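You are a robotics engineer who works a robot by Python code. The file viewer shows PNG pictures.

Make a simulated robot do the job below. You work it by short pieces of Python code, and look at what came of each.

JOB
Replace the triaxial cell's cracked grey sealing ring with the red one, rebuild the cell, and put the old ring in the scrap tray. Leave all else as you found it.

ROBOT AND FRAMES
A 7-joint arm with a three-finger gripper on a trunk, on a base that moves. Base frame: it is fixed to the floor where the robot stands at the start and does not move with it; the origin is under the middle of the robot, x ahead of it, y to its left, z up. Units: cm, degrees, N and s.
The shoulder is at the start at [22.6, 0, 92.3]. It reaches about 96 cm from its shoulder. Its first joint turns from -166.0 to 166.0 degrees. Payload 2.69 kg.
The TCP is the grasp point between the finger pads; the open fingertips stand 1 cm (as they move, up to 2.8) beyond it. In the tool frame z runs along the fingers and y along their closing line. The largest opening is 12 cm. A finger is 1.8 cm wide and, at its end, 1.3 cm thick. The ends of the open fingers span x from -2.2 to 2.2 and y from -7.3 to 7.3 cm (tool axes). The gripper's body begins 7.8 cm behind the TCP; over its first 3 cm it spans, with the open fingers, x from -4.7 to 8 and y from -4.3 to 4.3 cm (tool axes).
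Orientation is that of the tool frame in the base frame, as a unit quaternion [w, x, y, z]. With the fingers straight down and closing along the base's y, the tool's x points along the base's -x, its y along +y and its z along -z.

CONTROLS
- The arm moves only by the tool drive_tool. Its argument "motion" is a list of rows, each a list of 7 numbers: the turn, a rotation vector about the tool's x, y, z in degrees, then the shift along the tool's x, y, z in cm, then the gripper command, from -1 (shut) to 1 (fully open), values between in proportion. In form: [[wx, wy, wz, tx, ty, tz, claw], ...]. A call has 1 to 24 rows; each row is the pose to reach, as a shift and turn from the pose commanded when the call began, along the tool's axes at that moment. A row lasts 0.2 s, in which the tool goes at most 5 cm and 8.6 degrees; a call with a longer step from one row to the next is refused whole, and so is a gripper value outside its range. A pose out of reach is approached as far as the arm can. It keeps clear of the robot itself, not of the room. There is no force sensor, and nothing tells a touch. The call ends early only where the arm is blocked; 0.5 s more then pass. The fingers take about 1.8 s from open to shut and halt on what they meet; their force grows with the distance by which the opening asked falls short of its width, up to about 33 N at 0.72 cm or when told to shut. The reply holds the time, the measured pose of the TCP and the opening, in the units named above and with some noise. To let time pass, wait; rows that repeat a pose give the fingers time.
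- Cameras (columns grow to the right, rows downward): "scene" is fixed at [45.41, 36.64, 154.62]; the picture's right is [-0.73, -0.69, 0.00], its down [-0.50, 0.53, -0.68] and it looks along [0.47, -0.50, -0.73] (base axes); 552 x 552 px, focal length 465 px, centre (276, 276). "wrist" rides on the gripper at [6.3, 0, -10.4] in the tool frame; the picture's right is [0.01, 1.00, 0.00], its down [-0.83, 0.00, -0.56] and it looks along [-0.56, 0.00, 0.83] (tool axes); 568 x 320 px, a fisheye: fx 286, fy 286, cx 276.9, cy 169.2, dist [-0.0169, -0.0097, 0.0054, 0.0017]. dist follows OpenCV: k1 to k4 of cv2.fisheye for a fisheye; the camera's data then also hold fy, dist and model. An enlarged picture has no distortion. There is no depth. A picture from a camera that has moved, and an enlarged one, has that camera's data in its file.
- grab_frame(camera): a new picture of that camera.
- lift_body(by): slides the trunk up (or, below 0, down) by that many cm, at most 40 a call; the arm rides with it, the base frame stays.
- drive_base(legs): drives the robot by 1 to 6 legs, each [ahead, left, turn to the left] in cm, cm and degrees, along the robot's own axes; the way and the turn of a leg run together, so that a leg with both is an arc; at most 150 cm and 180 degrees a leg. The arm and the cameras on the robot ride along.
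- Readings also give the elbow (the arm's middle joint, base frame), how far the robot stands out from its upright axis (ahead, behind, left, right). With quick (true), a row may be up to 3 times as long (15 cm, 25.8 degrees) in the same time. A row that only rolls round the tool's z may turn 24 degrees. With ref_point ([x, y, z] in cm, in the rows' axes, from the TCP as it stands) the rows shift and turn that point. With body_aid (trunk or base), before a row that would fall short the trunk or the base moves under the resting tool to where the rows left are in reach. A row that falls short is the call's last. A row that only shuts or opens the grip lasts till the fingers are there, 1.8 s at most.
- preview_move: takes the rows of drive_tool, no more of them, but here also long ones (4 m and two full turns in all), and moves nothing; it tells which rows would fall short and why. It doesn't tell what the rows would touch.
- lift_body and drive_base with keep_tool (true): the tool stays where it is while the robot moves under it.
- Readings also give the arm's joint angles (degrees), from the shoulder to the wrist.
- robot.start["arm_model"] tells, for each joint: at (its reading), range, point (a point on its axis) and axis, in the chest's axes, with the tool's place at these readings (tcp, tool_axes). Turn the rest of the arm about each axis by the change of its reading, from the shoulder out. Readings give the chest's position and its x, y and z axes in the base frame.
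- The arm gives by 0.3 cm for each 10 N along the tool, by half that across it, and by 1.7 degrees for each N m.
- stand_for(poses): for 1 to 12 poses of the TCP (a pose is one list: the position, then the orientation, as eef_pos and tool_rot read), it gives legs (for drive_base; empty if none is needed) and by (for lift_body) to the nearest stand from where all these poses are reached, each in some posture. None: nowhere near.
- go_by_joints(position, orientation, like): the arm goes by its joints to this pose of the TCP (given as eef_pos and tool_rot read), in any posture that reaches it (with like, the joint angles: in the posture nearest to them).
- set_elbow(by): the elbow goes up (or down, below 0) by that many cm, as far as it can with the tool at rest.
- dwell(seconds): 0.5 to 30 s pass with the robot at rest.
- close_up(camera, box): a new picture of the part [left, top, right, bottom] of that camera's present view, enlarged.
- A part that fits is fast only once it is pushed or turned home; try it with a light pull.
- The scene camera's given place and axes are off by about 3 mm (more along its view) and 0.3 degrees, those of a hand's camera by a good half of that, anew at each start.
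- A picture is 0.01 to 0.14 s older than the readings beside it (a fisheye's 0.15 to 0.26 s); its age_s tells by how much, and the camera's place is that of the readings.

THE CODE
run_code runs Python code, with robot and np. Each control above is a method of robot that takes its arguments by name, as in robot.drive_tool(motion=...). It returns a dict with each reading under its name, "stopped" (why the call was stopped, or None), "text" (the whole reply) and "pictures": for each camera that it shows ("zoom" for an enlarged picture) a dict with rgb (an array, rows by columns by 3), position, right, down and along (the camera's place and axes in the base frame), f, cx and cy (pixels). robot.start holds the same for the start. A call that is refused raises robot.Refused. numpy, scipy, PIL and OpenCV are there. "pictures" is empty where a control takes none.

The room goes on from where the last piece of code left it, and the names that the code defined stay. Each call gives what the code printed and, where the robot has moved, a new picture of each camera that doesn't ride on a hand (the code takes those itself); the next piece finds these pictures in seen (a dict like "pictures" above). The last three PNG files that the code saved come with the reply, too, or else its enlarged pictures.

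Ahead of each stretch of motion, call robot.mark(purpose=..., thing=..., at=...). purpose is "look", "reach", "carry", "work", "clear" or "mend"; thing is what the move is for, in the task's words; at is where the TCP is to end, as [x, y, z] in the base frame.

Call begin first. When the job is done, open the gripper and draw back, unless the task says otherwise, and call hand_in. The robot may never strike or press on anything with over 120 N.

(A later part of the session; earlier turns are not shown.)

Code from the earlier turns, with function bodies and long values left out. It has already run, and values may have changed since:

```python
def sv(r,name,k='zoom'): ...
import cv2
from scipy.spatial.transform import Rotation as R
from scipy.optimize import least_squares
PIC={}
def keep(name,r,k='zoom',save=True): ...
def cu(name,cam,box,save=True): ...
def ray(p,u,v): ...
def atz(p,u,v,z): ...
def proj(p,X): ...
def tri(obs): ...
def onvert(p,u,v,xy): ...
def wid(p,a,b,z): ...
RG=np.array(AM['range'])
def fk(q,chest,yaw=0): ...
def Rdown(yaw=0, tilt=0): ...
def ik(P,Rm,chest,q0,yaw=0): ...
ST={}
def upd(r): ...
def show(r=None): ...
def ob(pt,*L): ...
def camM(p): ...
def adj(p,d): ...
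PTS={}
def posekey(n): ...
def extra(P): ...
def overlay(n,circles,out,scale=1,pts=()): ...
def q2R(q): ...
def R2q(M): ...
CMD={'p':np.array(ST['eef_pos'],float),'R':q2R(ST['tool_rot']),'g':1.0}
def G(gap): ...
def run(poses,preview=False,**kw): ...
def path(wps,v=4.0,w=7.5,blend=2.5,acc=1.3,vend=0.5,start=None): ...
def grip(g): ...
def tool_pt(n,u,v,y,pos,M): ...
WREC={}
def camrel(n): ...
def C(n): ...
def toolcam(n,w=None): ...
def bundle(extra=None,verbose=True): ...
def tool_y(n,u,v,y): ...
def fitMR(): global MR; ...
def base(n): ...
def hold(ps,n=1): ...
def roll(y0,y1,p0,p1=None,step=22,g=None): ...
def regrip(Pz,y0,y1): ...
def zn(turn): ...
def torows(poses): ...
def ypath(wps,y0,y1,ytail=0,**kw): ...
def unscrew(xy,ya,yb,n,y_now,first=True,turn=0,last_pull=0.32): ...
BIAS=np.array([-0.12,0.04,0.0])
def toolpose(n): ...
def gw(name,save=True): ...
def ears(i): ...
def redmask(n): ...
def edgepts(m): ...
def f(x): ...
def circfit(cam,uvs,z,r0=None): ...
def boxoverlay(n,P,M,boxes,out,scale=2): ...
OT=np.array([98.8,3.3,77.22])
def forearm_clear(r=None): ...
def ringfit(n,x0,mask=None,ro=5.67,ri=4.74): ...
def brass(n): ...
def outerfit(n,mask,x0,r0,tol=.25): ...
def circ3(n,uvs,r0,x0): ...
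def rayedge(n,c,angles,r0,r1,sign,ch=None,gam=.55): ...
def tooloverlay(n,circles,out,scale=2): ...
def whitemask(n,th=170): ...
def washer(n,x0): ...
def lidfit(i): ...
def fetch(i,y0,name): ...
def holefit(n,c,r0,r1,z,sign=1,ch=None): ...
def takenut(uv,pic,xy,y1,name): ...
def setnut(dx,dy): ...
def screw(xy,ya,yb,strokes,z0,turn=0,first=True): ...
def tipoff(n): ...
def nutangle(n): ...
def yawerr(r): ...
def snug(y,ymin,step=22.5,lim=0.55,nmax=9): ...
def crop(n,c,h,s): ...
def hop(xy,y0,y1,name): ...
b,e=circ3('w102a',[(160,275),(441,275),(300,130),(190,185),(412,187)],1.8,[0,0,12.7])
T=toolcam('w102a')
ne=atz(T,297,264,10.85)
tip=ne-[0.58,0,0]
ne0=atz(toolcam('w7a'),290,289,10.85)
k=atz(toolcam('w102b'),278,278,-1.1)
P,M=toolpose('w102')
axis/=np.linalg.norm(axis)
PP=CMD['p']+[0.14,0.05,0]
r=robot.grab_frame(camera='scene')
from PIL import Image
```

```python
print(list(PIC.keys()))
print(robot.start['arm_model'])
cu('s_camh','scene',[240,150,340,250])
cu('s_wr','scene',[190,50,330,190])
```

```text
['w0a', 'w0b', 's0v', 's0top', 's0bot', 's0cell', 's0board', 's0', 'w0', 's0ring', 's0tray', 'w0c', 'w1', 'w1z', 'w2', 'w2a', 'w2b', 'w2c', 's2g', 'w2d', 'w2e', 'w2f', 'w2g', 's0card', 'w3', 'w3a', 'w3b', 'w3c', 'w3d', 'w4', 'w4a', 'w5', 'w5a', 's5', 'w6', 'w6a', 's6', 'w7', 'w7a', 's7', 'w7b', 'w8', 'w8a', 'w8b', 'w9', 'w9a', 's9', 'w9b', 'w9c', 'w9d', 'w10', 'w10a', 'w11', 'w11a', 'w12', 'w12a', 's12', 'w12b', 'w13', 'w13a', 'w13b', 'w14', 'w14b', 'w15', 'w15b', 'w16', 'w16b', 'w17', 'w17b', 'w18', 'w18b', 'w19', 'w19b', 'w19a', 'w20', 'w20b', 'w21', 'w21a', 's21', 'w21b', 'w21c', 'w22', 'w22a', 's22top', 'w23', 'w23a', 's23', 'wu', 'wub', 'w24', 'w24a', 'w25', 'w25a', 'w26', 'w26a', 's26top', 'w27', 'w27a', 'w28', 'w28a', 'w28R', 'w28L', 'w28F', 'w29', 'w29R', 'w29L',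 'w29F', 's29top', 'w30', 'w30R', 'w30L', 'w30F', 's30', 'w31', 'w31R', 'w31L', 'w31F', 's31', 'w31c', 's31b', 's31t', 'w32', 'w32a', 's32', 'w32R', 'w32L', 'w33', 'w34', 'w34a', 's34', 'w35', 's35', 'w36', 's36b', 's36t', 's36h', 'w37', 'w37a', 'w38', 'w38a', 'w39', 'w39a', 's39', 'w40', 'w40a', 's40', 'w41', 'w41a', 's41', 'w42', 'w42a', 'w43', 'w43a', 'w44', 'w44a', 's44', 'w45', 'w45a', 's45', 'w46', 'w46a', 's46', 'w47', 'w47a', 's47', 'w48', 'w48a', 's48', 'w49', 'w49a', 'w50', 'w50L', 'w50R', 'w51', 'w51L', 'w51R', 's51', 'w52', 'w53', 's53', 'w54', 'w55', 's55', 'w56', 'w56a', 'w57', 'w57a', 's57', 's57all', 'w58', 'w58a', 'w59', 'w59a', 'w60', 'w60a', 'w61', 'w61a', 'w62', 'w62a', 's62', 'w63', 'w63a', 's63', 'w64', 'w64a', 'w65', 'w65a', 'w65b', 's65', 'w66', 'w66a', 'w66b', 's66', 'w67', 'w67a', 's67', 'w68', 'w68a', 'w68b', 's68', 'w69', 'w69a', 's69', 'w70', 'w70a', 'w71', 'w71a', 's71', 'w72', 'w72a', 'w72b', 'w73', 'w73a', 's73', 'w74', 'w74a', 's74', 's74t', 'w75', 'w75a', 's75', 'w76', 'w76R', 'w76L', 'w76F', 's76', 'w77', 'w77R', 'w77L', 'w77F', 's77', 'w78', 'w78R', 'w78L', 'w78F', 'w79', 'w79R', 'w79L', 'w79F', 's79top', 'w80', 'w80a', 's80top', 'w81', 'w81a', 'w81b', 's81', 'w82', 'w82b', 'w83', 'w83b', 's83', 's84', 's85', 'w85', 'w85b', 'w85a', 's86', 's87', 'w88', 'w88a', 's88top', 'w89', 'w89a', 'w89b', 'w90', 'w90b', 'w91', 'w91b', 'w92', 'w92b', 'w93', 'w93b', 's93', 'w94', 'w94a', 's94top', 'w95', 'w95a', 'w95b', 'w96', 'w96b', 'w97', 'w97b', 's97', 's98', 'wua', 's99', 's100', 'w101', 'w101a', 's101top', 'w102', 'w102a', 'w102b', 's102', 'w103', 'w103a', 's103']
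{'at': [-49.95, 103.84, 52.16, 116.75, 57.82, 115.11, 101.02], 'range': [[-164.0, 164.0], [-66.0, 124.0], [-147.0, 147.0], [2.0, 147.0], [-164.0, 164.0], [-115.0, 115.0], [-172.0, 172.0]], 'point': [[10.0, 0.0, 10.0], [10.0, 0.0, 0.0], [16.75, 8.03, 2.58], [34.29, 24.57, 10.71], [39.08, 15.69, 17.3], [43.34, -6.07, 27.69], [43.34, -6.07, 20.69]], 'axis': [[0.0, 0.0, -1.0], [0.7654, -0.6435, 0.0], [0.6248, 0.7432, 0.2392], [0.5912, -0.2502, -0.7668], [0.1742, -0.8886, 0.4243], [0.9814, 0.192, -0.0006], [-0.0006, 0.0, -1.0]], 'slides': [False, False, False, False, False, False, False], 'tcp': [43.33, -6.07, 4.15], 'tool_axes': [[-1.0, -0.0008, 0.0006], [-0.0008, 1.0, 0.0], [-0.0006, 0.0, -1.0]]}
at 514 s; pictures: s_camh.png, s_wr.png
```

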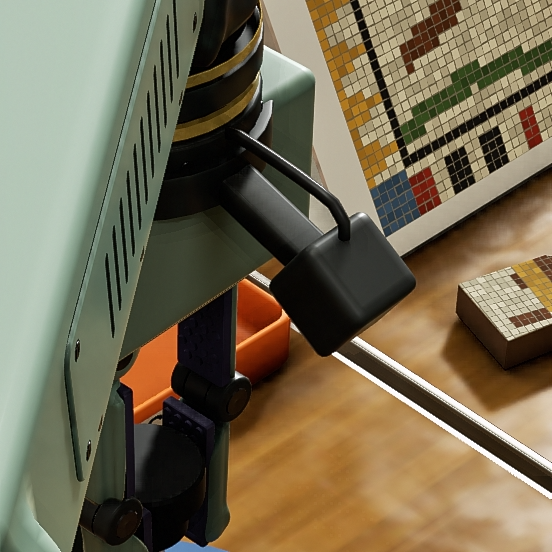

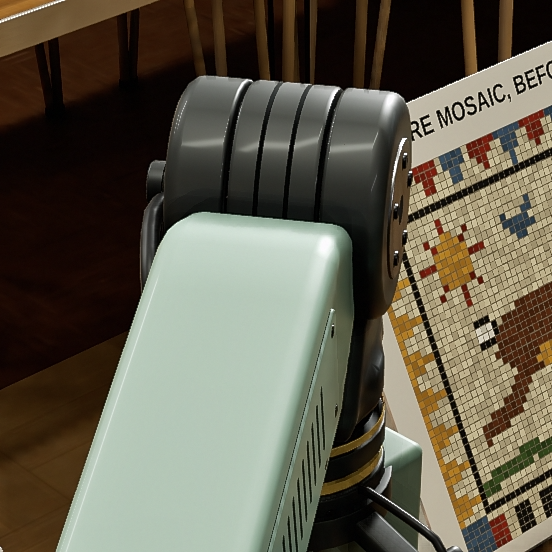

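```python
print(robot.preview_move(motion=torows([(np.array([84.26,-2.75,110]),Rdown(0),1),(np.array([98.9,3.3,110]),Rdown(0),1),(np.array([98.9,3.3,77.3]),Rdown(0),1),(np.array([98.9,3.3,92]),Rdown(0),1),(np.array([114.5,-28.5,85]),Rdown(0),1),(np.array([114.5,-28.5,77.7]),Rdown(0),1)]))['text'])
q=np.array(ST['joint angles']);ch=np.array(ST['chest position'])
p,M,pts=fk(q,ch,0.23);print(p,[np.round(x,1) for x in pts])
cell=[(np.array([84.1,-2.8,z]),1.8) for z in (100,102,103.5)]+[(PTS[n]-[0,0,1],1.6) for n in('tipL','tipR','tipF')]
def segd(a,b,X):
    t=np.clip((X-a)@(b-a)/((b-a)@(b-a)),0,1);return np.linalg.norm(a+t*(b-a)-X)
def clear(pts):
    return [round(min(segd(a,b,X)-r_ for X,r_ in cell),1) for a,b in((pts[1],pts[3]),(pts[3],pts[5]))]
def follow(q,ch,Ps,yaw=0.23,Rm=Rdown(0),n=8,verbose=True):
    p0=fk(q,ch,yaw)[0]
    for P in Ps:
        P=np.array(P,float);worst=99
        for k in range(1,n+1):
            q,e=ik(p0+(P-p0)*k/n,Rm,ch,q,yaw);pts=fk(q,ch,yaw)[2];worst=min(worst,min(clear(pts)))
        p0=P
        if verbose: print(P,'err %.2f'%e,'q',np.round(q),'elbow',np.round(pts[3],1),'clear',clear(pts),'worst',worst)
    return q
q1=follow(q,ch,[(84.26,-2.75,110),(98.9,3.3,110),(98.9,3.3,77.3),(100,3,92)])
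print('no base move');follow(q1,ch,[(112,-20,92),(114.5,-28.5,85),(114.5,-28.5,77.7)])
for n in ['w%d'%i for i in range(44,68)]:
    if n in WREC: print(n,np.round(WREC[n][2],1),round(WREC[n][4],2))
```

```text
every row is in reach
[ 84.07  -2.34 103.37] [array([ 48.3,  -5.1, 113.2]), array([ 48.3,  -5.1, 103.2]), array([ 51.7,   4.4, 107.1]), array([ 62.4,  25. , 117.6]), array([ 70.9,  17.6, 121.8]), array([ 84.1,  -2.4, 126.9]), array([ 84.1,  -2.4, 119.9])]
[ 84.26  -2.75 110.  ] err 0.00 q [-68. 116.  58. 110.  53. 108. 125.] elbow [ 62.7  23.2 120.5] clear [np.float64(28.1), np.float64(26.2)] worst 21.6
[ 98.9   3.3 110. ] err 0.00 q [-54. 115.  71.  80.  67. 111. 146.] elbow [ 69.7  19.3 119.3] clear [np.float64(24.2), np.float64(25.0)] worst 24.2
[98.9  3.3 77.3] err 0.00 q [-60.  91.  94. 101.  90.  86. 139.] elbow [ 69.5  24.2 103.4] clear [np.float64(20.6), np.float64(8.9)] worst 8.9
[100.   3.  92.] err 0.00 q [-57. 101.  82.  95.  78.  97. 141.] elbow [ 70.1  22.8 110.7] clear [np.float64(21.7), np.float64(15.4)] worst 9.7
no base move
[112. -20.  92.] err 0.00 q [-16. 101.  89.  57.  81.  97. 138.] elbow [ 83.2   1.3 110.4] clear [np.float64(6.2), np.float64(6.0)] worst 6.0
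[114.5 -28.5  85. ] err 0.00 q [  1.  95.  93.  38.  85.  93. 142.] elbow [ 84.1  -8.9 106.5] clear [np.float64(4.9), np.float64(5.0)] worst 3.0
[114.5 -28.5  77.7] err 0.00 q [  0.  90.  94.  39.  87.  87. 141.] elbow [ 84.3  -8.6 102.9] clear [np.float64(4.0), np.float64(4.0)] worst 3.9
at 514 s; pictures: scene
```

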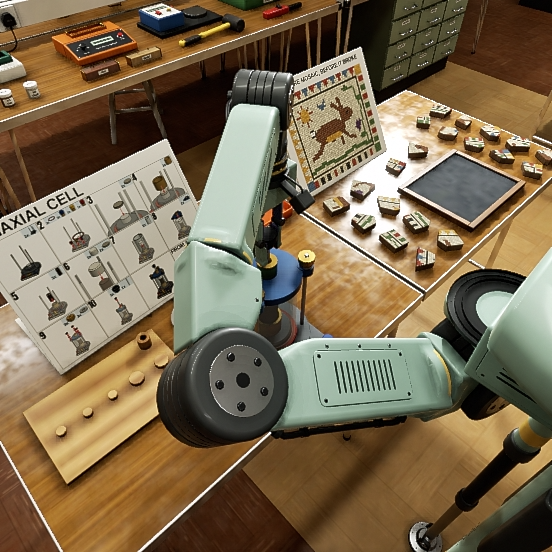

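```python
x,y=CMD['p'][:2]
robot.mark(purpose='clear',thing='piston',at=[x,y,109.0])
p0=np.array([x,y,103.35])
ps=[(p0,Rdown(0),G(4.2)),(p0,Rdown(0),G(5.8)),(p0,Rdown(0),G(5.8))]
ps+=path([((x,y,108.8),None,G(7.0),2.5)],start=ps[-1],vend=1.0)
r=run(ps)
assert not r.get('bad')
gw('w104',save=False)
tgt=np.array([OT[0]+0.12,OT[1]-0.04,79.0]);print(OT)
robot.mark(purpose='reach',thing='cracked grey sealing ring',at=[float(tgt[0]),float(tgt[1]),77.3])
ps=path([((tgt[0],tgt[1],106.5),None,1.0),((tgt[0],tgt[1],83),None,1.0),(tgt,None,1.0,1.5)],blend=5,vend=0.4)
r=run(hold(ps,1))
print(forearm_clear())
gw('w105')
cu('s105','scene',[130,190,350,410])
```

```text
t 516.6 pos [84.13, -2.8, 108.86] err [-0.13 -0.05  0.06] rot err [0.23 0.   0.  ] gap 6.93 q [-69.2, 115.0, 58.2, 111.8, 53.7, 106.8, 124.4] elbow [62.71, 23.3, 120.14]
[98.8  3.3 77.3]
t 519.9 pos [98.81, 3.37, 79.1] err [-0.11  0.11  0.1 ] rot err [ 0.23 -0.11  0.  ] gap 12.0 q [-60.4, 91.7, 92.4, 101.1, 88.9, 87.3, 139.0] elbow [69.42, 24.29, 103.95]
[11.6, 21.1, 10.7]
at 520 s; pictures: scene, w105.png, s105.png
```

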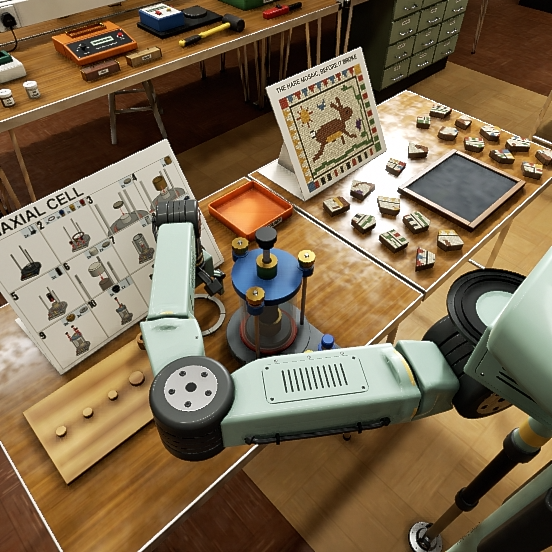

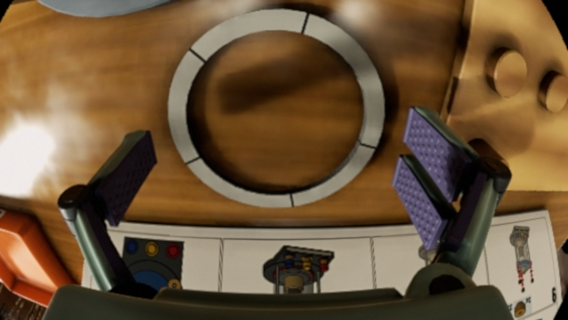

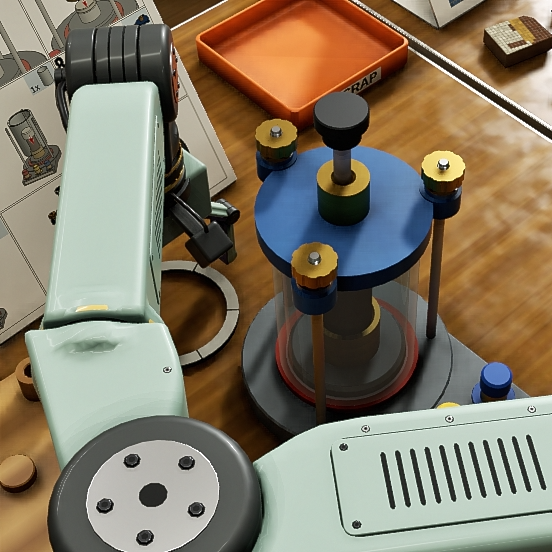

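```python
gw('w106')
cu('w106a','wrist',[130,0,430,240])
cu('s106tray','scene',[200,160,310,270])
overlay('w106a',[(OT[0],OT[1],76.57,5.7),(OT[0],OT[1],76.57,4.7,(255,0,0))],'w106a.png')
print(PIC['w106a']['rgb'].shape)
```

```text
(568, 568, 3)
at 520 s; pictures: w106.png, s106tray.png, w106a.png
```

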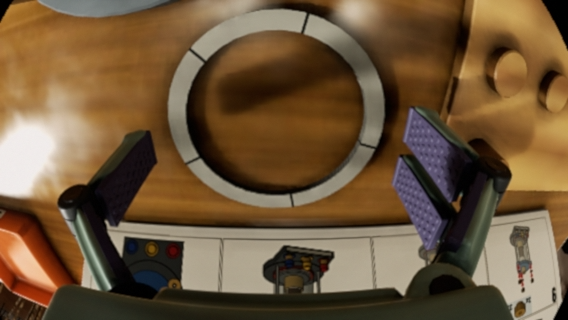

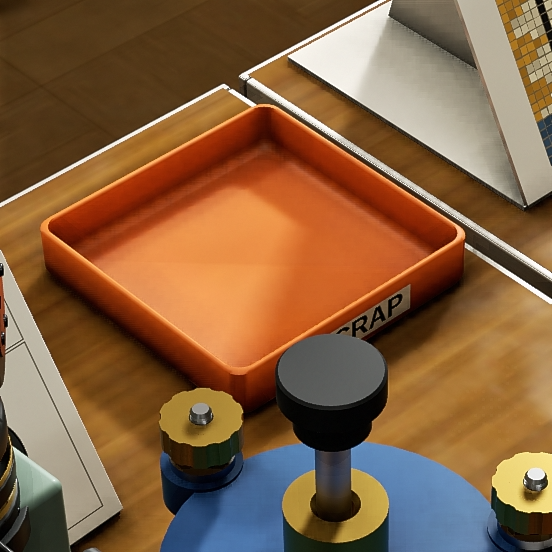

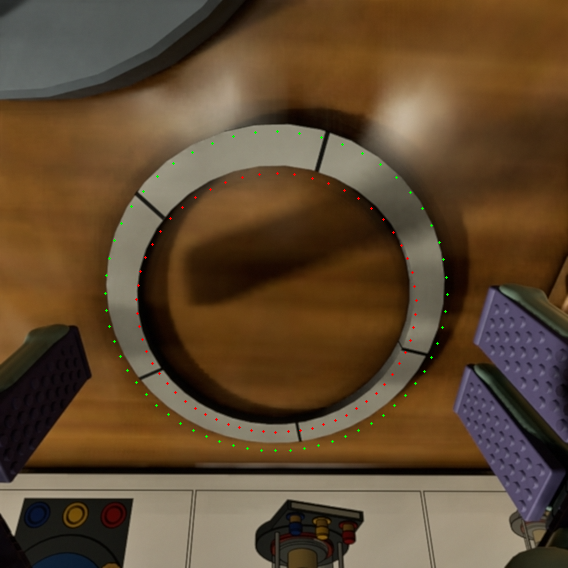

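```python
uv=[(275,124),(327,130),(135,193),(106,285),(140,378),(299,441),(427,355),(444,280),(400,176)]
print(circ3('w106a',uv,5.7,[0,0,2.5]))
print(circfit(C('w106a'),uv,76.57))
for z in (78.5,79.0):
    print(z,[np.round(atz(C('s106tray'),u,v,z),1) for u,v in [(36,228),(262,100),(471,232),(238,379)]])
print('table',[np.round(atz(C('s106tray'),u,v,75.9),1) for u,v in [(45,265),(463,283),(122,513),(526,210),(289,62)]])
for z in (95,100,105,110): print('card top corner',z,atz(C('s0'),166.5,139.5,z))
```

```text
(array([ 0.2 , -0.07,  2.78]), np.float64(0.023056756991266525))
(array([98.5 ,  3.28,  5.58]), np.float64(0.023744758118369624))
78.5 [array([123.1, -20.6,  78.5]), array([122.6, -36.5,  78.5]), array([106.7, -35.9,  78.5]), array([107.3, -19.8,  78.5])]
79.0 [array([122.6, -20.3,  79. ]), array([122.1, -36.1,  79. ]), array([106.2, -35.5,  79. ]), array([106.9, -19.4,  79. ])]
table [array([123.1, -20.9,  75.9]), array([106.2, -35. ,  75.9]), array([106.7, -11.4,  75.9]), array([107.9, -41.9,  75.9]), array([126.7, -42.7,  75.9])]
card top corner 95 [132.24 -17.98  95.  ]
card top corner 100 [124.96 -13.42 100.  ]
card top corner 105 [117.68  -8.86 105.  ]
card top corner 110 [110.4  -4.3 110. ]
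at 520 s; pictures: none, as the robot has not moved
```

```python
tg=CMD['p']+np.array([-0.3,-0.07,0]);tg[2]=77.25
robot.mark(purpose='reach',thing='cracked grey sealing ring',at=[float(v) for v in tg])
ps=path([((tg[0],tg[1],78.3),None,1.0,1.0),(tg,None,1.0,0.8)],blend=0.4,vend=0.4)
ps=hold(ps,1)+[(tg,Rdown(0),G(11.4)),(tg,Rdown(0),G(10.85)),(tg,Rdown(0),G(10.85))]
r=run(ps)
gw('w107')
```

```text
t 522.0 pos [98.5, 3.26, 77.41] err [-0.12  0.07  0.16] rot err [ 0.11 -0.11  0.11] gap 11.31 q [-60.6, 90.6, 93.9, 101.8, 90.3, 86.1, 138.5] elbow [69.37, 24.37, 103.4]
at 522 s; pictures: scene, w107.png
```

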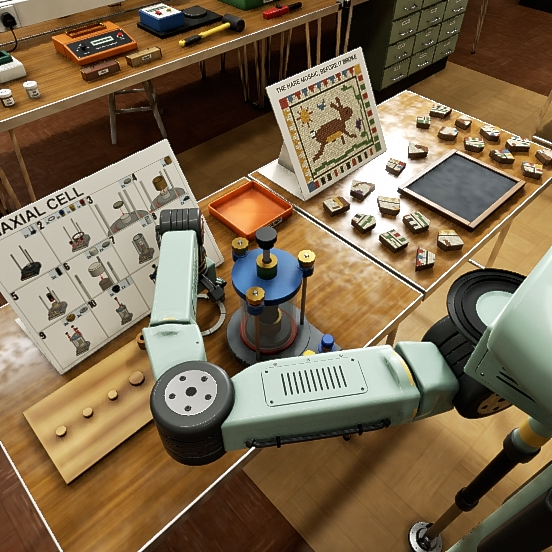

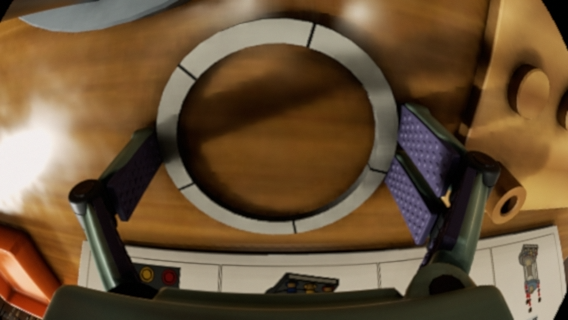

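```python
q=np.array(ST['joint angles']);ch=np.array(ST['chest position']);print(ch)
def ike(P,Rm,ez,q0,yaw=0.23):
    def f(q):
        p,M,pts=fk(q,ch,yaw)
        return np.r_[p-P,R.from_matrix(M@Rm.T).as_rotvec()*30,0.3*(pts[3][2]-ez),0.002*(q-q0)]
    s=least_squares(f,np.clip(q0,RG[:,0]+.1,RG[:,1]-.1),bounds=(RG[:,0],RG[:,1]));return s.x,np.linalg.norm(s.fun[:6])
def emul(q,ps,every=3):
    worst=99
    for i,(P,M,g) in enumerate(ps):
        q,e=ik(P,M,ch,q,0.23);pts=fk(q,ch,0.23)[2];c=[float(v) for v in clear(pts)];worst=min(worst,min(c))
        if i%every==0 or i==len(ps)-1: print('  ',np.round(P,1),'e%.1f'%e,np.round(q),np.round(pts[3],1),c)
    print('  worst',worst);return q
TR=np.array([114.8,-28.1])
L=np.array([100,2.5,96.])
qL=follow(q,ch,[L])
def ypath0(start,wps,y0,y1,ytail=0,**kw):
    return ypath(wps,y0,y1,ytail,start=start,**kw)
for ez in (118,121,124):
    qq=qL
    for e_ in np.linspace(fk(qL,ch,.23)[2][3][2],ez,6): qq,er=ike(L,Rdown(0),e_,qq)
    print('ez',ez,np.round(qq),np.round(fk(qq,ch,.23)[2][3],1),er)
    ps=ypath([((101,-20,95),None),((TR[0],TR[1],87),None),((TR[0],TR[1],77.8),None)],0,45,ytail=4,start=(L,Rdown(0),CMD['g']),blend=7)
    emul(qq,ps,2)
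```

```text
[ 38.37  -5.19 103.21]
[100.    2.5  96. ] err 0.00 q [-56. 104.  79.  93.  75. 100. 141.] elbow [ 70.4  22.  112.5] clear [np.float64(22.0), np.float64(17.2)] worst 10.0
ez 118 [-58. 114.  88.  93.  66.  90. 145.] [ 68.8  20.8 118. ] 3.887975629969956e-05
   [100.    1.4  96. ] e0.0 [-57. 115.  89.  93.  65.  90. 139.] [ 69.2  20.3 118.3] [24.2, 17.8]
   [100.3  -4.6  95.7] e0.0 [-50. 116.  91.  94.  64.  88. 125.] [ 71.7  17.5 119.1] [22.9, 16.0]
   [100.7 -12.4  95.3] e0.0 [-40. 118.  93.  92.  63.  86. 110.] [ 75.   13.  119.7] [21.0, 14.7]
   [102.4 -19.3  94.2] e0.0 [-29. 117.  97.  85.  63.  85.  98.] [ 78.3   7.7 119. ] [16.9, 13.5]
   [107.3 -23.7  91.3] e0.0 [-17. 112. 103.  70.  65.  86.  94.] [ 81.5   1.7 115.9] [11.3, 10.6]
   [113.1 -27.1  87.6] e0.0 [ -4. 105. 107.  47.  68.  88.  94.] [ 83.6  -6.1 111.3] [6.5, 6.7]
   [114.8 -28.1  81.3] e0.0 [  1.  98. 110.  39.  70.  84.  98.] [ 84.1  -9.1 107.1] [5.3, 5.4]
   [114.8 -28.1  77.8] e0.0 [  1.  95. 110.  39.  71.  82.  98.] [ 84.3  -9.1 105.3] [4.7, 4.8]
  worst 4.7
ez 121 [-57. 120.  94.  93.  60.  85. 147.] [ 68.1  19.4 121. ] 7.189851834275523e-05
   [100.    1.4  96. ] e0.0 [-56. 121.  95.  93.  59.  84. 142.] [ 68.4  18.9 121.3] [25.4, 18.3]
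   [100.3  -4.6  95.7] e0.0 [-50. 122.  97.  94.  58.  82. 128.] [ 70.7  16.1 122.1] [24.4, 16.7]
   [100.7 -12.4  95.3] e0.0 [-40. 123.  99.  92.  56.  81. 113.] [ 73.9  11.6 122.6] [22.3, 15.8]
   [102.4 -19.3  94.2] e0.0 [-28. 122. 104.  85.  57.  81. 101.] [ 77.3   6.5 121.5] [18.5, 15.0]
   [107.3 -23.7  91.3] e0.0 [-16. 116. 109.  70.  59.  82.  96.] [ 80.9   0.8 118. ] [13.0, 12.2]
   [113.1 -27.1  87.6] e0.0 [ -3. 107. 114.  47.  61.  85.  96.] [ 83.3  -6.6 112.5] [7.9, 8.0]
   [114.8 -28.1  81.3] e0.0 [  2. 100. 116.  39.  63.  82.  99.] [ 84.   -9.4 108. ] [6.1, 6.2]
   [114.8 -28.1  77.8] e0.0 [  2.  97. 117.  39.  64.  80.  99.] [ 84.1  -9.5 106.3] [5.4, 5.5]
  worst 5.4
ez 124 [-57. 124.  98.  93.  56.  81. 149.] [ 67.6  18.3 122.9] 0.011101904399256325
   [100.    1.4  96. ] e0.0 [-56. 124.  98.  93.  56.  81. 144.] [ 68.1  17.9 122.9] [26.0, 18.5]
   [100.3  -4.6  95.7] e0.0 [-50. 124.  98.  94.  56.  81. 129.] [ 70.5  15.6 122.9] [24.8, 16.9]
   [100.7 -12.4  95.3] e0.0 [-40. 124. 100.  92.  56.  81. 113.] [ 73.8  11.5 122.8] [22.4, 16.0]
   [102.4 -19.3  94.2] e0.0 [-28. 122. 104.  85.  56.  80. 101.] [ 77.2   6.4 121.8] [18.7, 15.2]
   [107.3 -23.7  91.3] e0.0 [-16. 116. 110.  70.  58.  82.  96.] [ 80.8   0.7 118.1] [13.2, 12.4]
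   [113.1 -27.1  87.6] e0.0 [ -3. 108. 115.  47.  60.  85.  96.] [ 83.3  -6.6 112.6] [8.0, 8.1]
   [114.8 -28.1  81.3] e0.0 [  2. 100. 117.  39.  62.  82.  99.] [ 83.9  -9.5 108.1] [6.2, 6.3]
   [114.8 -28.1  77.8] e0.0 [  2.  98. 118.  39.  63.  79.  99.] [ 84.1  -9.6 106.4] [5.5, 5.5]
  worst 5.5
at 522 s; pictures: none, as the robot has not moved
```

```python
print([np.round(atz(C('s0'),u,v,75.9),1) for u,v in [(425,292),(550,182)]])
overlay('s0',[(26,-25,0,31),(26,-46,0,31),(26,-46,30,31,(255,0,0))],'s0floor.png',scale=2)
ch0=ch.copy()
for D in (36,40,44):
    ch=ch0+[0,-D,0];print('D',D)
    L2=L+[0,-D,0]
    ps=ypath([((TR[0],TR[1],88),None),((TR[0],TR[1],77.8),None)],0,40,ytail=4,start=(L2,Rdown(0),CMD['g']),blend=6)
    emul(qL,ps,3)
ch=ch0
```

```text
[array([ 67.2, -36.1,  75.9]), array([ 63.2, -97.1,  75.9])]
D 36
   [100.9 -33.2  95.5] e0.0 [-56. 104.  80.  91.  76.  99. 136.] [ 70.7 -14.3 112.5] [17.2, 17.1]
   [108.5 -30.4  91.4] e0.0 [-47. 101.  87.  72.  80.  96. 127.] [ 75.  -17.7 110.4] [15.1, 15.1]
   [114.7 -28.1  84.2] e0.0 [-37.  95.  92.  52.  84.  92. 125.] [ 79.  -22.3 106.4] [14.7, 14.7]
   [114.8 -28.1  77.8] e0.0 [-37.  90.  95.  52.  87.  87. 125.] [ 79.2 -22.2 103.2] [13.0, 13.0]
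  worst 13.0
D 40
   [100.8 -37.   95.5] e0.0 [-56. 104.  80.  91.  76.  99. 136.] [ 70.6 -18.2 112.5] [18.7, 18.7]
   [108.3 -32.2  91.5] e0.0 [-49. 101.  87.  72.  80.  96. 129.] [ 74.3 -20.9 110.4] [17.2, 17.2]
   [114.7 -28.2  84.7] e0.0 [-38.  95.  92.  48.  85.  92. 130.] [ 78.6 -25.6 106.5] [17.6, 17.6]
   [114.8 -28.1  77.8] e0.0 [-38.  90.  94.  48.  87.  87. 130.] [ 78.8 -25.5 103.1] [16.1, 16.1]
  worst 16.1
D 44
   [100.7 -40.9  95.6] e0.0 [-56. 104.  80.  91.  76.  99. 137.] [ 70.5 -22.1 112.5] [20.8, 20.8]
   [107.  -35.1  92.2] e0.0 [-51. 102.  86.  74.  80.  97. 133.] [ 73.1 -23.8 110.7] [19.8, 19.8]
   [113.9 -28.9  87.2] e0.0 [-40.  97.  91.  46.  84.  94. 134.] [ 77.9 -28.7 107.7] [20.9, 20.9]
   [114.8 -28.1  78.8] e0.0 [-39.  91.  94.  42.  87.  88. 136.] [ 78.7 -29.4 103.4] [19.9, 19.7]
   [114.8 -28.1  77.8] e0.0 [-38.  90.  94.  42.  87.  87. 136.] [ 78.7 -29.4 102.9] [19.8, 19.6]
  worst 19.6
at 522 s; pictures: s0floor.png
```

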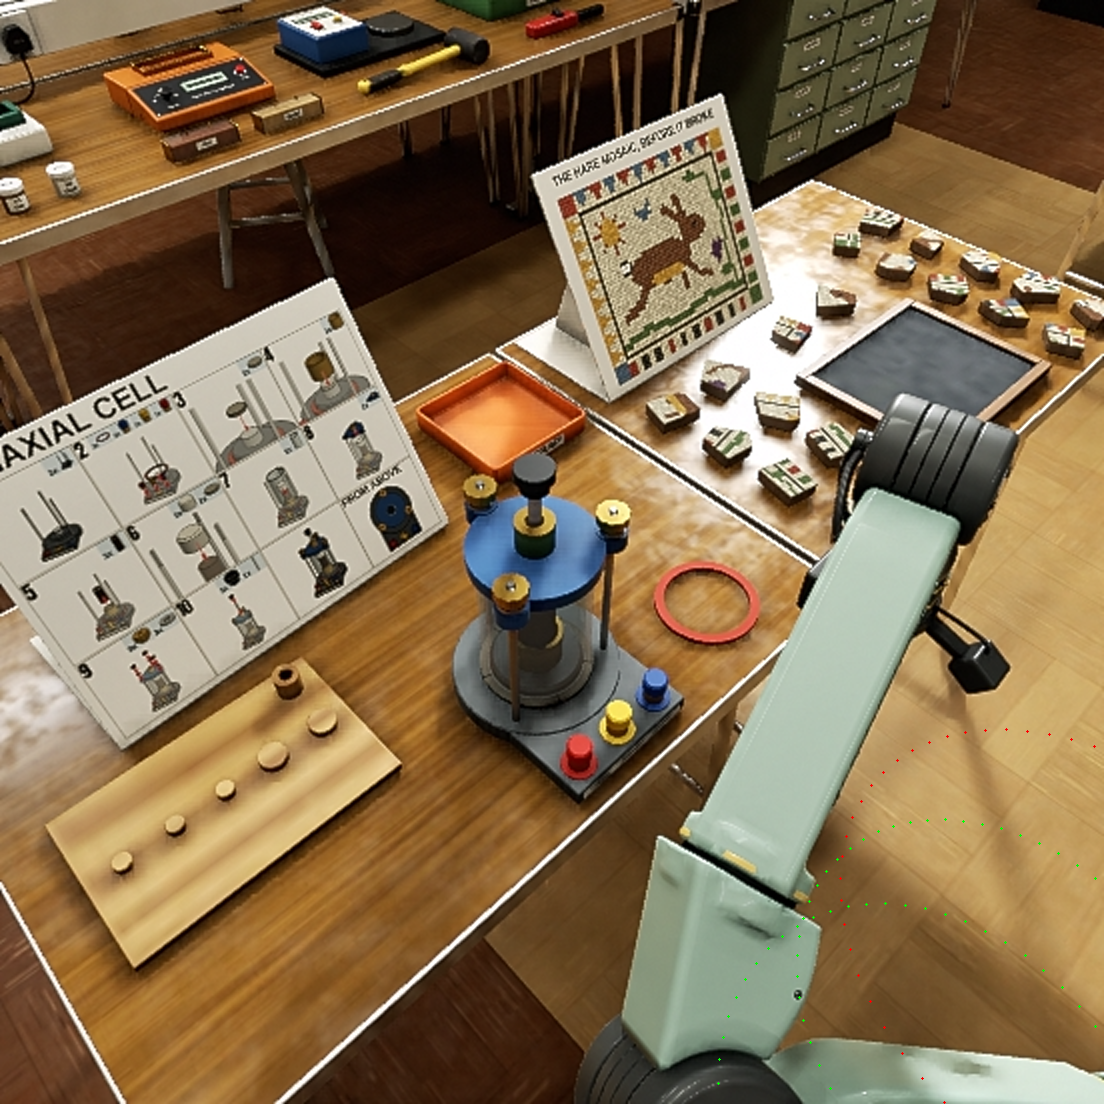

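```python
for z in (95,100,105): print('mosaic top-left',z,np.round(atz(C('s0'),266,84,z),1))
robot.mark(purpose='carry',thing='cracked grey sealing ring to the scrap tray',at=[114.8,-28.1,77.9])
p=CMD['p'].copy()
r=run(path([((p[0],p[1],80.5),None,None,2.0),((102.5,3.0,96.5),None,None)],blend=2))
assert not r.get('bad') and 11.0<r['finger_gap']<11.6
print(forearm_clear());gw('w108')
assert r['elbow'][2]>111
r=upd(robot.drive_base(legs=[[0,-37,0]]));print(r['text'])
gw('w109')
```

```text
mosaic top-left 95 [135.4 -55.5  95. ]
mosaic top-left 100 [127.9 -47.8 100. ]
mosaic top-left 105 [120.3 -40.1 105. ]
t 524.2 pos [102.25, 2.7, 96.84] err [-0.25 -0.3   0.34] rot err [ 0.11 -0.11  0.11] gap 11.31 q [-53.9, 104.7, 80.0, 87.0, 75.8, 100.3, 144.0] elbow [71.47, 20.63, 112.97]
[20.6, 28.3, 22.9]
time_s: 527.6
eef_pos: [102.07, -32.96, 96.68]
tool_rot: [0.001, -0.005, 1.0, 0.001]
finger_gap: 11.31
joint angles: [-54.0, 104.7, 80.0, 87.0, 75.8, 100.3, 144.0]
elbow: [71.31, -15.23, 112.84]
trunk travel left (down, up): [-60.9, 0.4]
robot x, y, heading: [26.16, -41.47, -0.1]
stands out: [81.5, 30.6, 33.0, 30.6]
chest position: [38.19, -41.43, 103.21]
chest axes: [[1.0, 0.0033, 0.0], [-0.0033, 1.0, -0.0002], [0.0, 0.0002, 1.0]]
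at 528 s; pictures: scene, w108.png, w109.png
```

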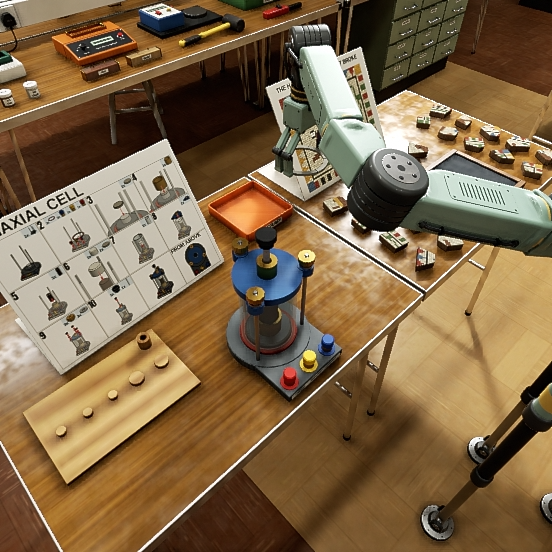

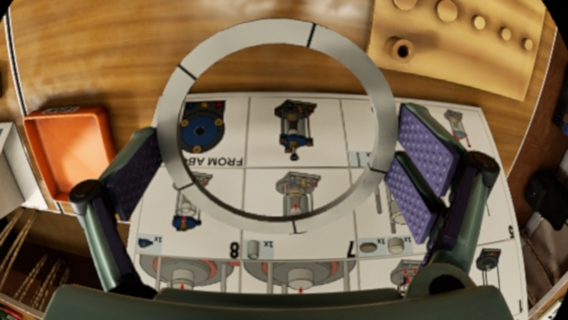

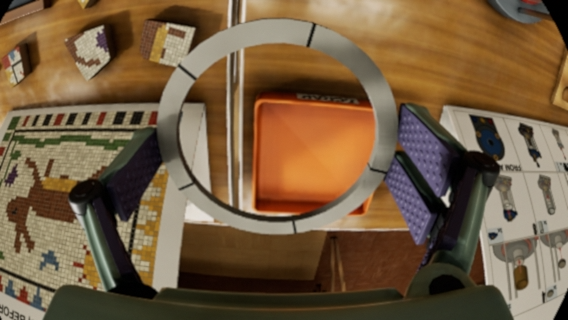

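```python
CMD['p']=np.array(ST['eef_pos'],float);CMD['R']=q2R(ST['tool_rot']);print(BIAS)
gw('w110',save=False)
cu('w110a','wrist',[225,65,400,240],save=False)
cs=[(123.1,-20.6,78.5),(122.6,-36.5,78.5),(106.7,-35.9,78.5),(107.3,-19.8,78.5)]
overlay('w110a',[],'w110a.png',scale=2,pts=cs)
```

```text
[-0.12  0.04  0.  ]
at 528 s; pictures: w110a.png
```

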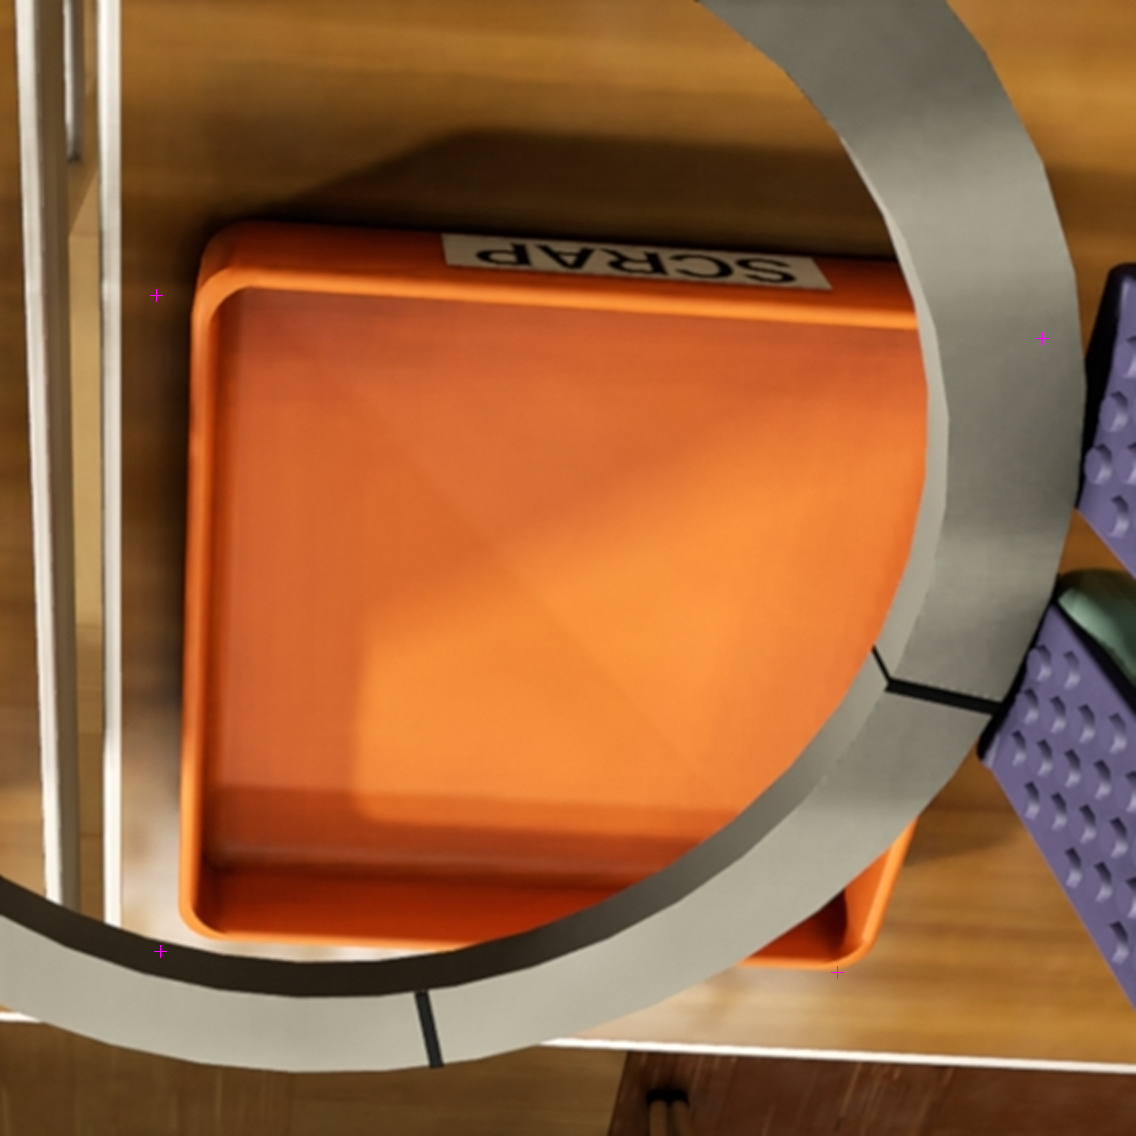

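```python
W=C('w110a')
for z in (78.3,78.7,79.1):
    X=[atz(W,u/2,v/2,z) for u,v in [(194,270),(176,940),(862,973)]];print(z,np.round(X,2),'centre',np.round((X[0]+X[2])/2,2))
print('front bottom edge',[np.round(atz(W,u/2,v/2,75.9),2) for u,v in [(260,224),(880,262)]])
for z in (78.3,78.7,79.1): print(z,'front top edge',[np.round(atz(W,u/2,v/2,z),2) for u,v in [(260,272),(900,313)]])
for z in (76.0,76.3,76.6): print(z,'far inner floor edge',[np.round(atz(W,u/2,v/2,z),2) for u,v in [(240,868),(600,886)]])
for z in (78.3,78.7,79.1): print(z,'far inner top edge',[np.round(atz(W,u/2,v/2,z),2) for u,v in [(240,934),(800,959)]])
```

```text
78.3 [[106.3  -35.22  78.3 ]
 [122.47 -36.13  78.3 ]
 [123.32 -19.9   78.3 ]] centre [114.81 -27.56  78.3 ]
78.7 [[106.16 -35.19  78.7 ]
 [122.09 -36.08  78.7 ]
 [122.94 -20.09  78.7 ]] centre [114.55 -27.64  78.7 ]
79.1 [[106.01 -35.16  79.1 ]
 [121.72 -36.04  79.1 ]
 [122.56 -20.27  79.1 ]] centre [114.28 -27.71  79.1 ]
front bottom edge [array([106.26, -34.11,  75.9 ]), array([106.85, -22.12,  75.9 ])]
78.3 front top edge [array([106.32, -34.03,  78.3 ]), array([106.95, -22.4 ,  78.3 ])]
78.7 front top edge [array([106.18, -34.02,  78.7 ]), array([106.79, -22.55,  78.7 ])]
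79.1 front top edge [array([106.03, -34.01,  79.1 ]), array([106.64, -22.7 ,  79.1 ])]
76.0 far inner floor edge [array([122.21, -34.72,  76.  ]), array([122.68, -25.87,  76.  ])]
76.3 far inner floor edge [array([121.95, -34.71,  76.3 ]), array([122.42, -25.94,  76.3 ])]
76.6 far inner floor edge [array([121.7 , -34.69,  76.6 ]), array([122.16, -26.01,  76.6 ])]
78.3 far inner top edge [array([122.26, -34.63,  78.3 ]), array([122.89, -21.45,  78.3 ])]
78.7 far inner top edge [array([121.89, -34.61,  78.7 ]), array([122.51, -21.61,  78.7 ])]
79.1 far inner top edge [array([121.52, -34.59,  79.1 ]), array([122.14, -21.78,  79.1 ])]
at 528 s; pictures: none, as the robot has not moved
```

```python
TR=np.array([114.7,-27.65])
robot.mark(purpose='carry',thing='cracked grey sealing ring to the scrap tray',at=[114.7,-27.65,77.75])
ps=ypath([((TR[0],TR[1],88),None),((TR[0],TR[1],80),None),((TR[0],TR[1],77.75),None,0.8)],0,42,ytail=5,blend=5,vend=0.4)
ch=np.array(ST['chest position']);emul(np.array(ST['joint angles']),ps,4)
pv=run(ps,preview=True);print(pv['text'])
assert 'every row is in reach' in pv['text']
r=run(hold(ps,1))
gw('w111')
cu('s111','scene',[190,130,320,260])
```

```text
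[102.8 -32.7  96.2] e0.0 [-53. 105.  81.  85.  76. 100. 140.] [ 71.7 -15.6 112.8] [17.4, 17.3]
   [112.6 -28.6  89.4] e0.0 [-41.  99.  89.  58.  82.  95. 132.] [ 77.4 -20.9 109.1] [15.5, 15.5]
   [114.7 -27.6  79.9] e0.0 [-37.  92.  94.  52.  86.  88. 124.] [ 78.9 -22.3 104.3] [13.7, 13.7]
   [114.7 -27.6  77.8] e0.0 [-37.  90.  95.  51.  87.  87. 124.] [ 79.  -22.4 103.2] [13.2, 13.2]
  worst 13.2
every row is in reach
t 531.2 pos [114.84, -27.67, 77.71] err [ 0.14 -0.02 -0.04] rot err [ 0.15 -0.07 -0.06] gap 11.31 q [-37.0, 90.5, 94.9, 51.4, 86.7, 86.4, 124.1] elbow [78.96, -22.51, 103.1]
at 531 s; pictures: scene, w111.png, s111.png
```

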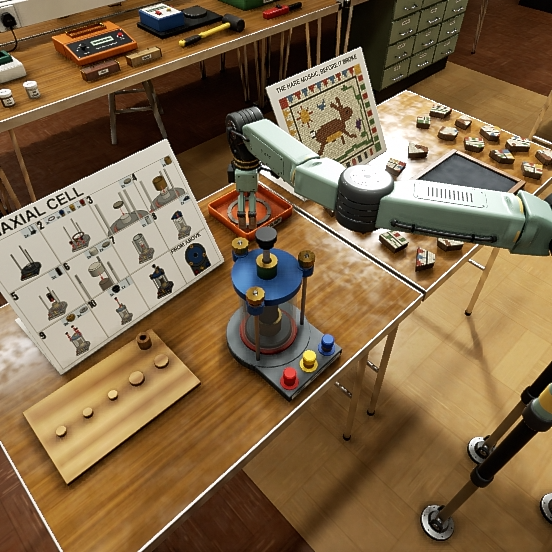

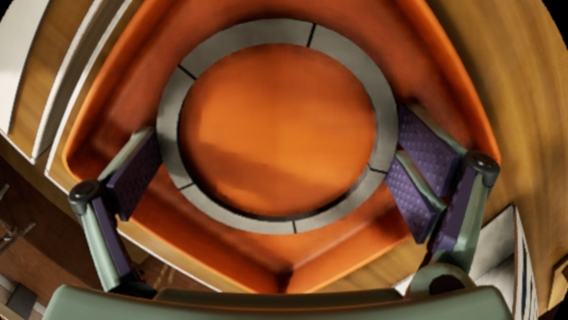

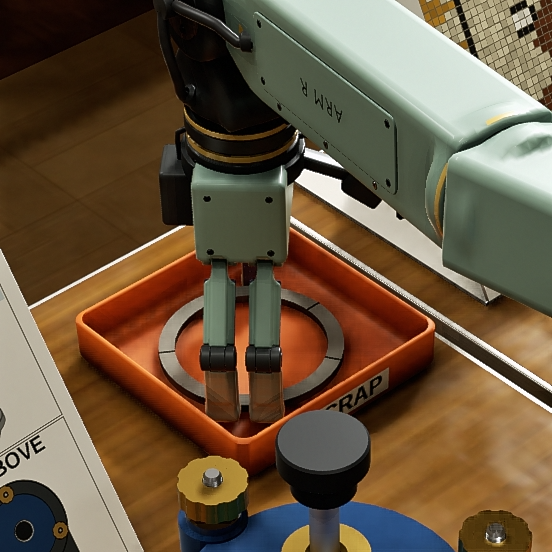

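```python
robot.mark(purpose='clear',thing='cracked grey sealing ring',at=[101.0,-33.0,100.0])
p=CMD['p'].copy();M=CMD['R']
ps=[(p,M,1.0),(p,M,1.0)]
ps+=path([((p[0],p[1],82),None,1.0,1.8),((p[0],p[1],91),None,1.0),((101,-33,100),None,1.0)],start=ps[-1],blend=5)
r=run(ps)
gw('w112',save=False)
cu('s112tray','scene',[200,160,310,270])
cu('s112top','scene',[220,215,330,325])
cu('s112bot','scene',[220,285,350,415])
```

```text
t 534.4 pos [101.07, -32.99, 99.86] err [ 0.07  0.01 -0.14] rot err [ 0.19 -0.17 -0.06] gap 11.98 q [-55.2, 108.8, 79.4, 87.1, 71.7, 100.9, 102.9] elbow [70.2, -15.67, 115.37]
at 534 s; pictures: scene, s112tray.png, s112top.png, s112bot.png
```

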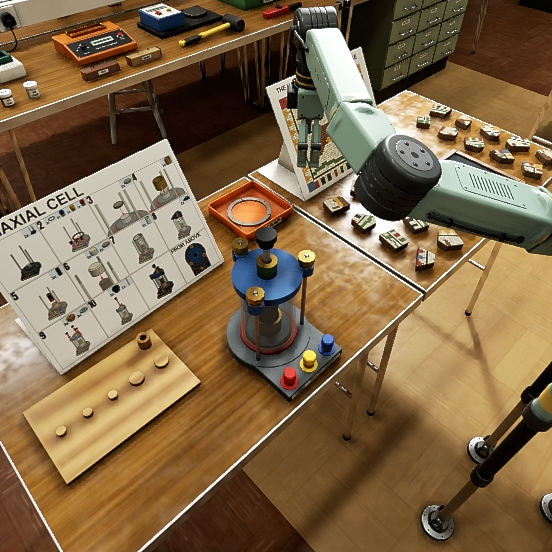

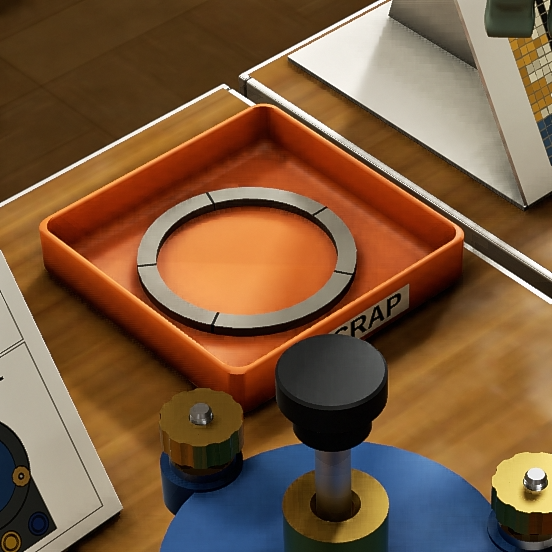

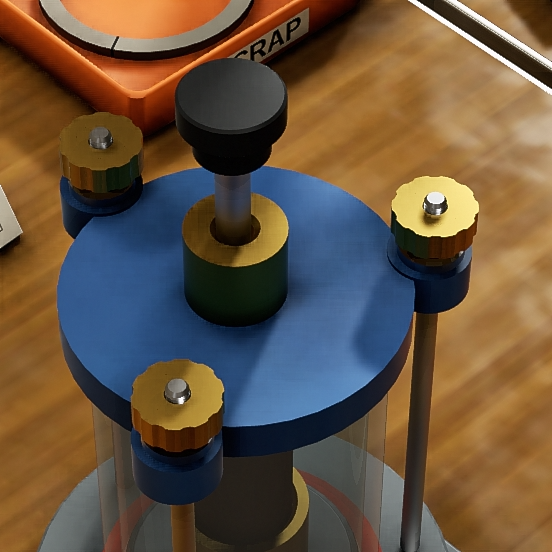

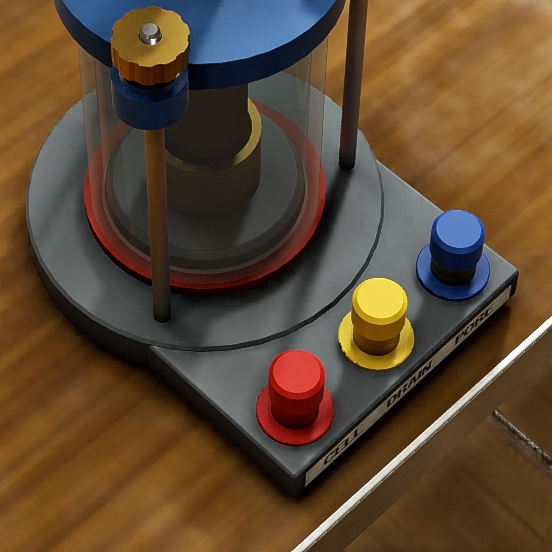

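```python
def warp(src,dst):
    # resample picture src into the view of dst (same camera place)
    a,b=PIC[src],PIC[dst]
    K=lambda p:np.array([[p['f'],0,p['cx']],[0,p.get('fy',p['f']),p['cy']],[0,0,1.]])
    Rm=lambda p:np.array([p['right'],p['down'],p['along']])
    H=K(b)@Rm(b)@np.linalg.inv(Rm(a))@np.linalg.inv(K(a))
    return cv2.warpPerspective(a['rgb'],H,b['rgb'].shape[1::-1],flags=cv2.INTER_CUBIC)
Image.fromarray(np.vstack([np.hstack([warp('s0top','s112top'),PIC['s112top']['rgb']]),np.hstack([warp('s0bot','s112bot'),PIC['s112bot']['rgb']])])).save('cmp_cell.png')
now=robot.grab_frame(camera='scene')['pictures']['scene']['rgb']
Image.fromarray(cv2.resize(np.hstack([PIC['s0']['rgb'],now]),None,fx=1.5,fy=1.5,interpolation=cv2.INTER_CUBIC)).save('cmp_all.png')
def shift(a,b,box):
    l,t,r_,bt=box;g=lambda im:cv2.cvtColor(im,cv2.COLOR_RGB2GRAY)[t:bt,l:r_].astype(np.float32)
    return np.round(cv2.phaseCorrelate(g(a),g(b),cv2.createHanningWindow((r_-l,bt-t),cv2.CV_32F))[0],2)
A,B=PIC['s106tray']['rgb'],PIC['s112tray']['rgb']
print('tray px shift: label',shift(A,B,(350,270,430,340)),'left corner',shift(A,B,(15,190,95,280)),'card stand',shift(A,B,(270,30,350,100)),'px per cm ~',PIC['s112tray']['f']/120)
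```

```text
tray px shift: label [-1.26 -0.35] left corner [-1.16 -0.69] card stand [-0.02 -0.03] px per cm ~ 19.439166666666665
at 534 s; pictures: cmp_cell.png, cmp_all.png
```

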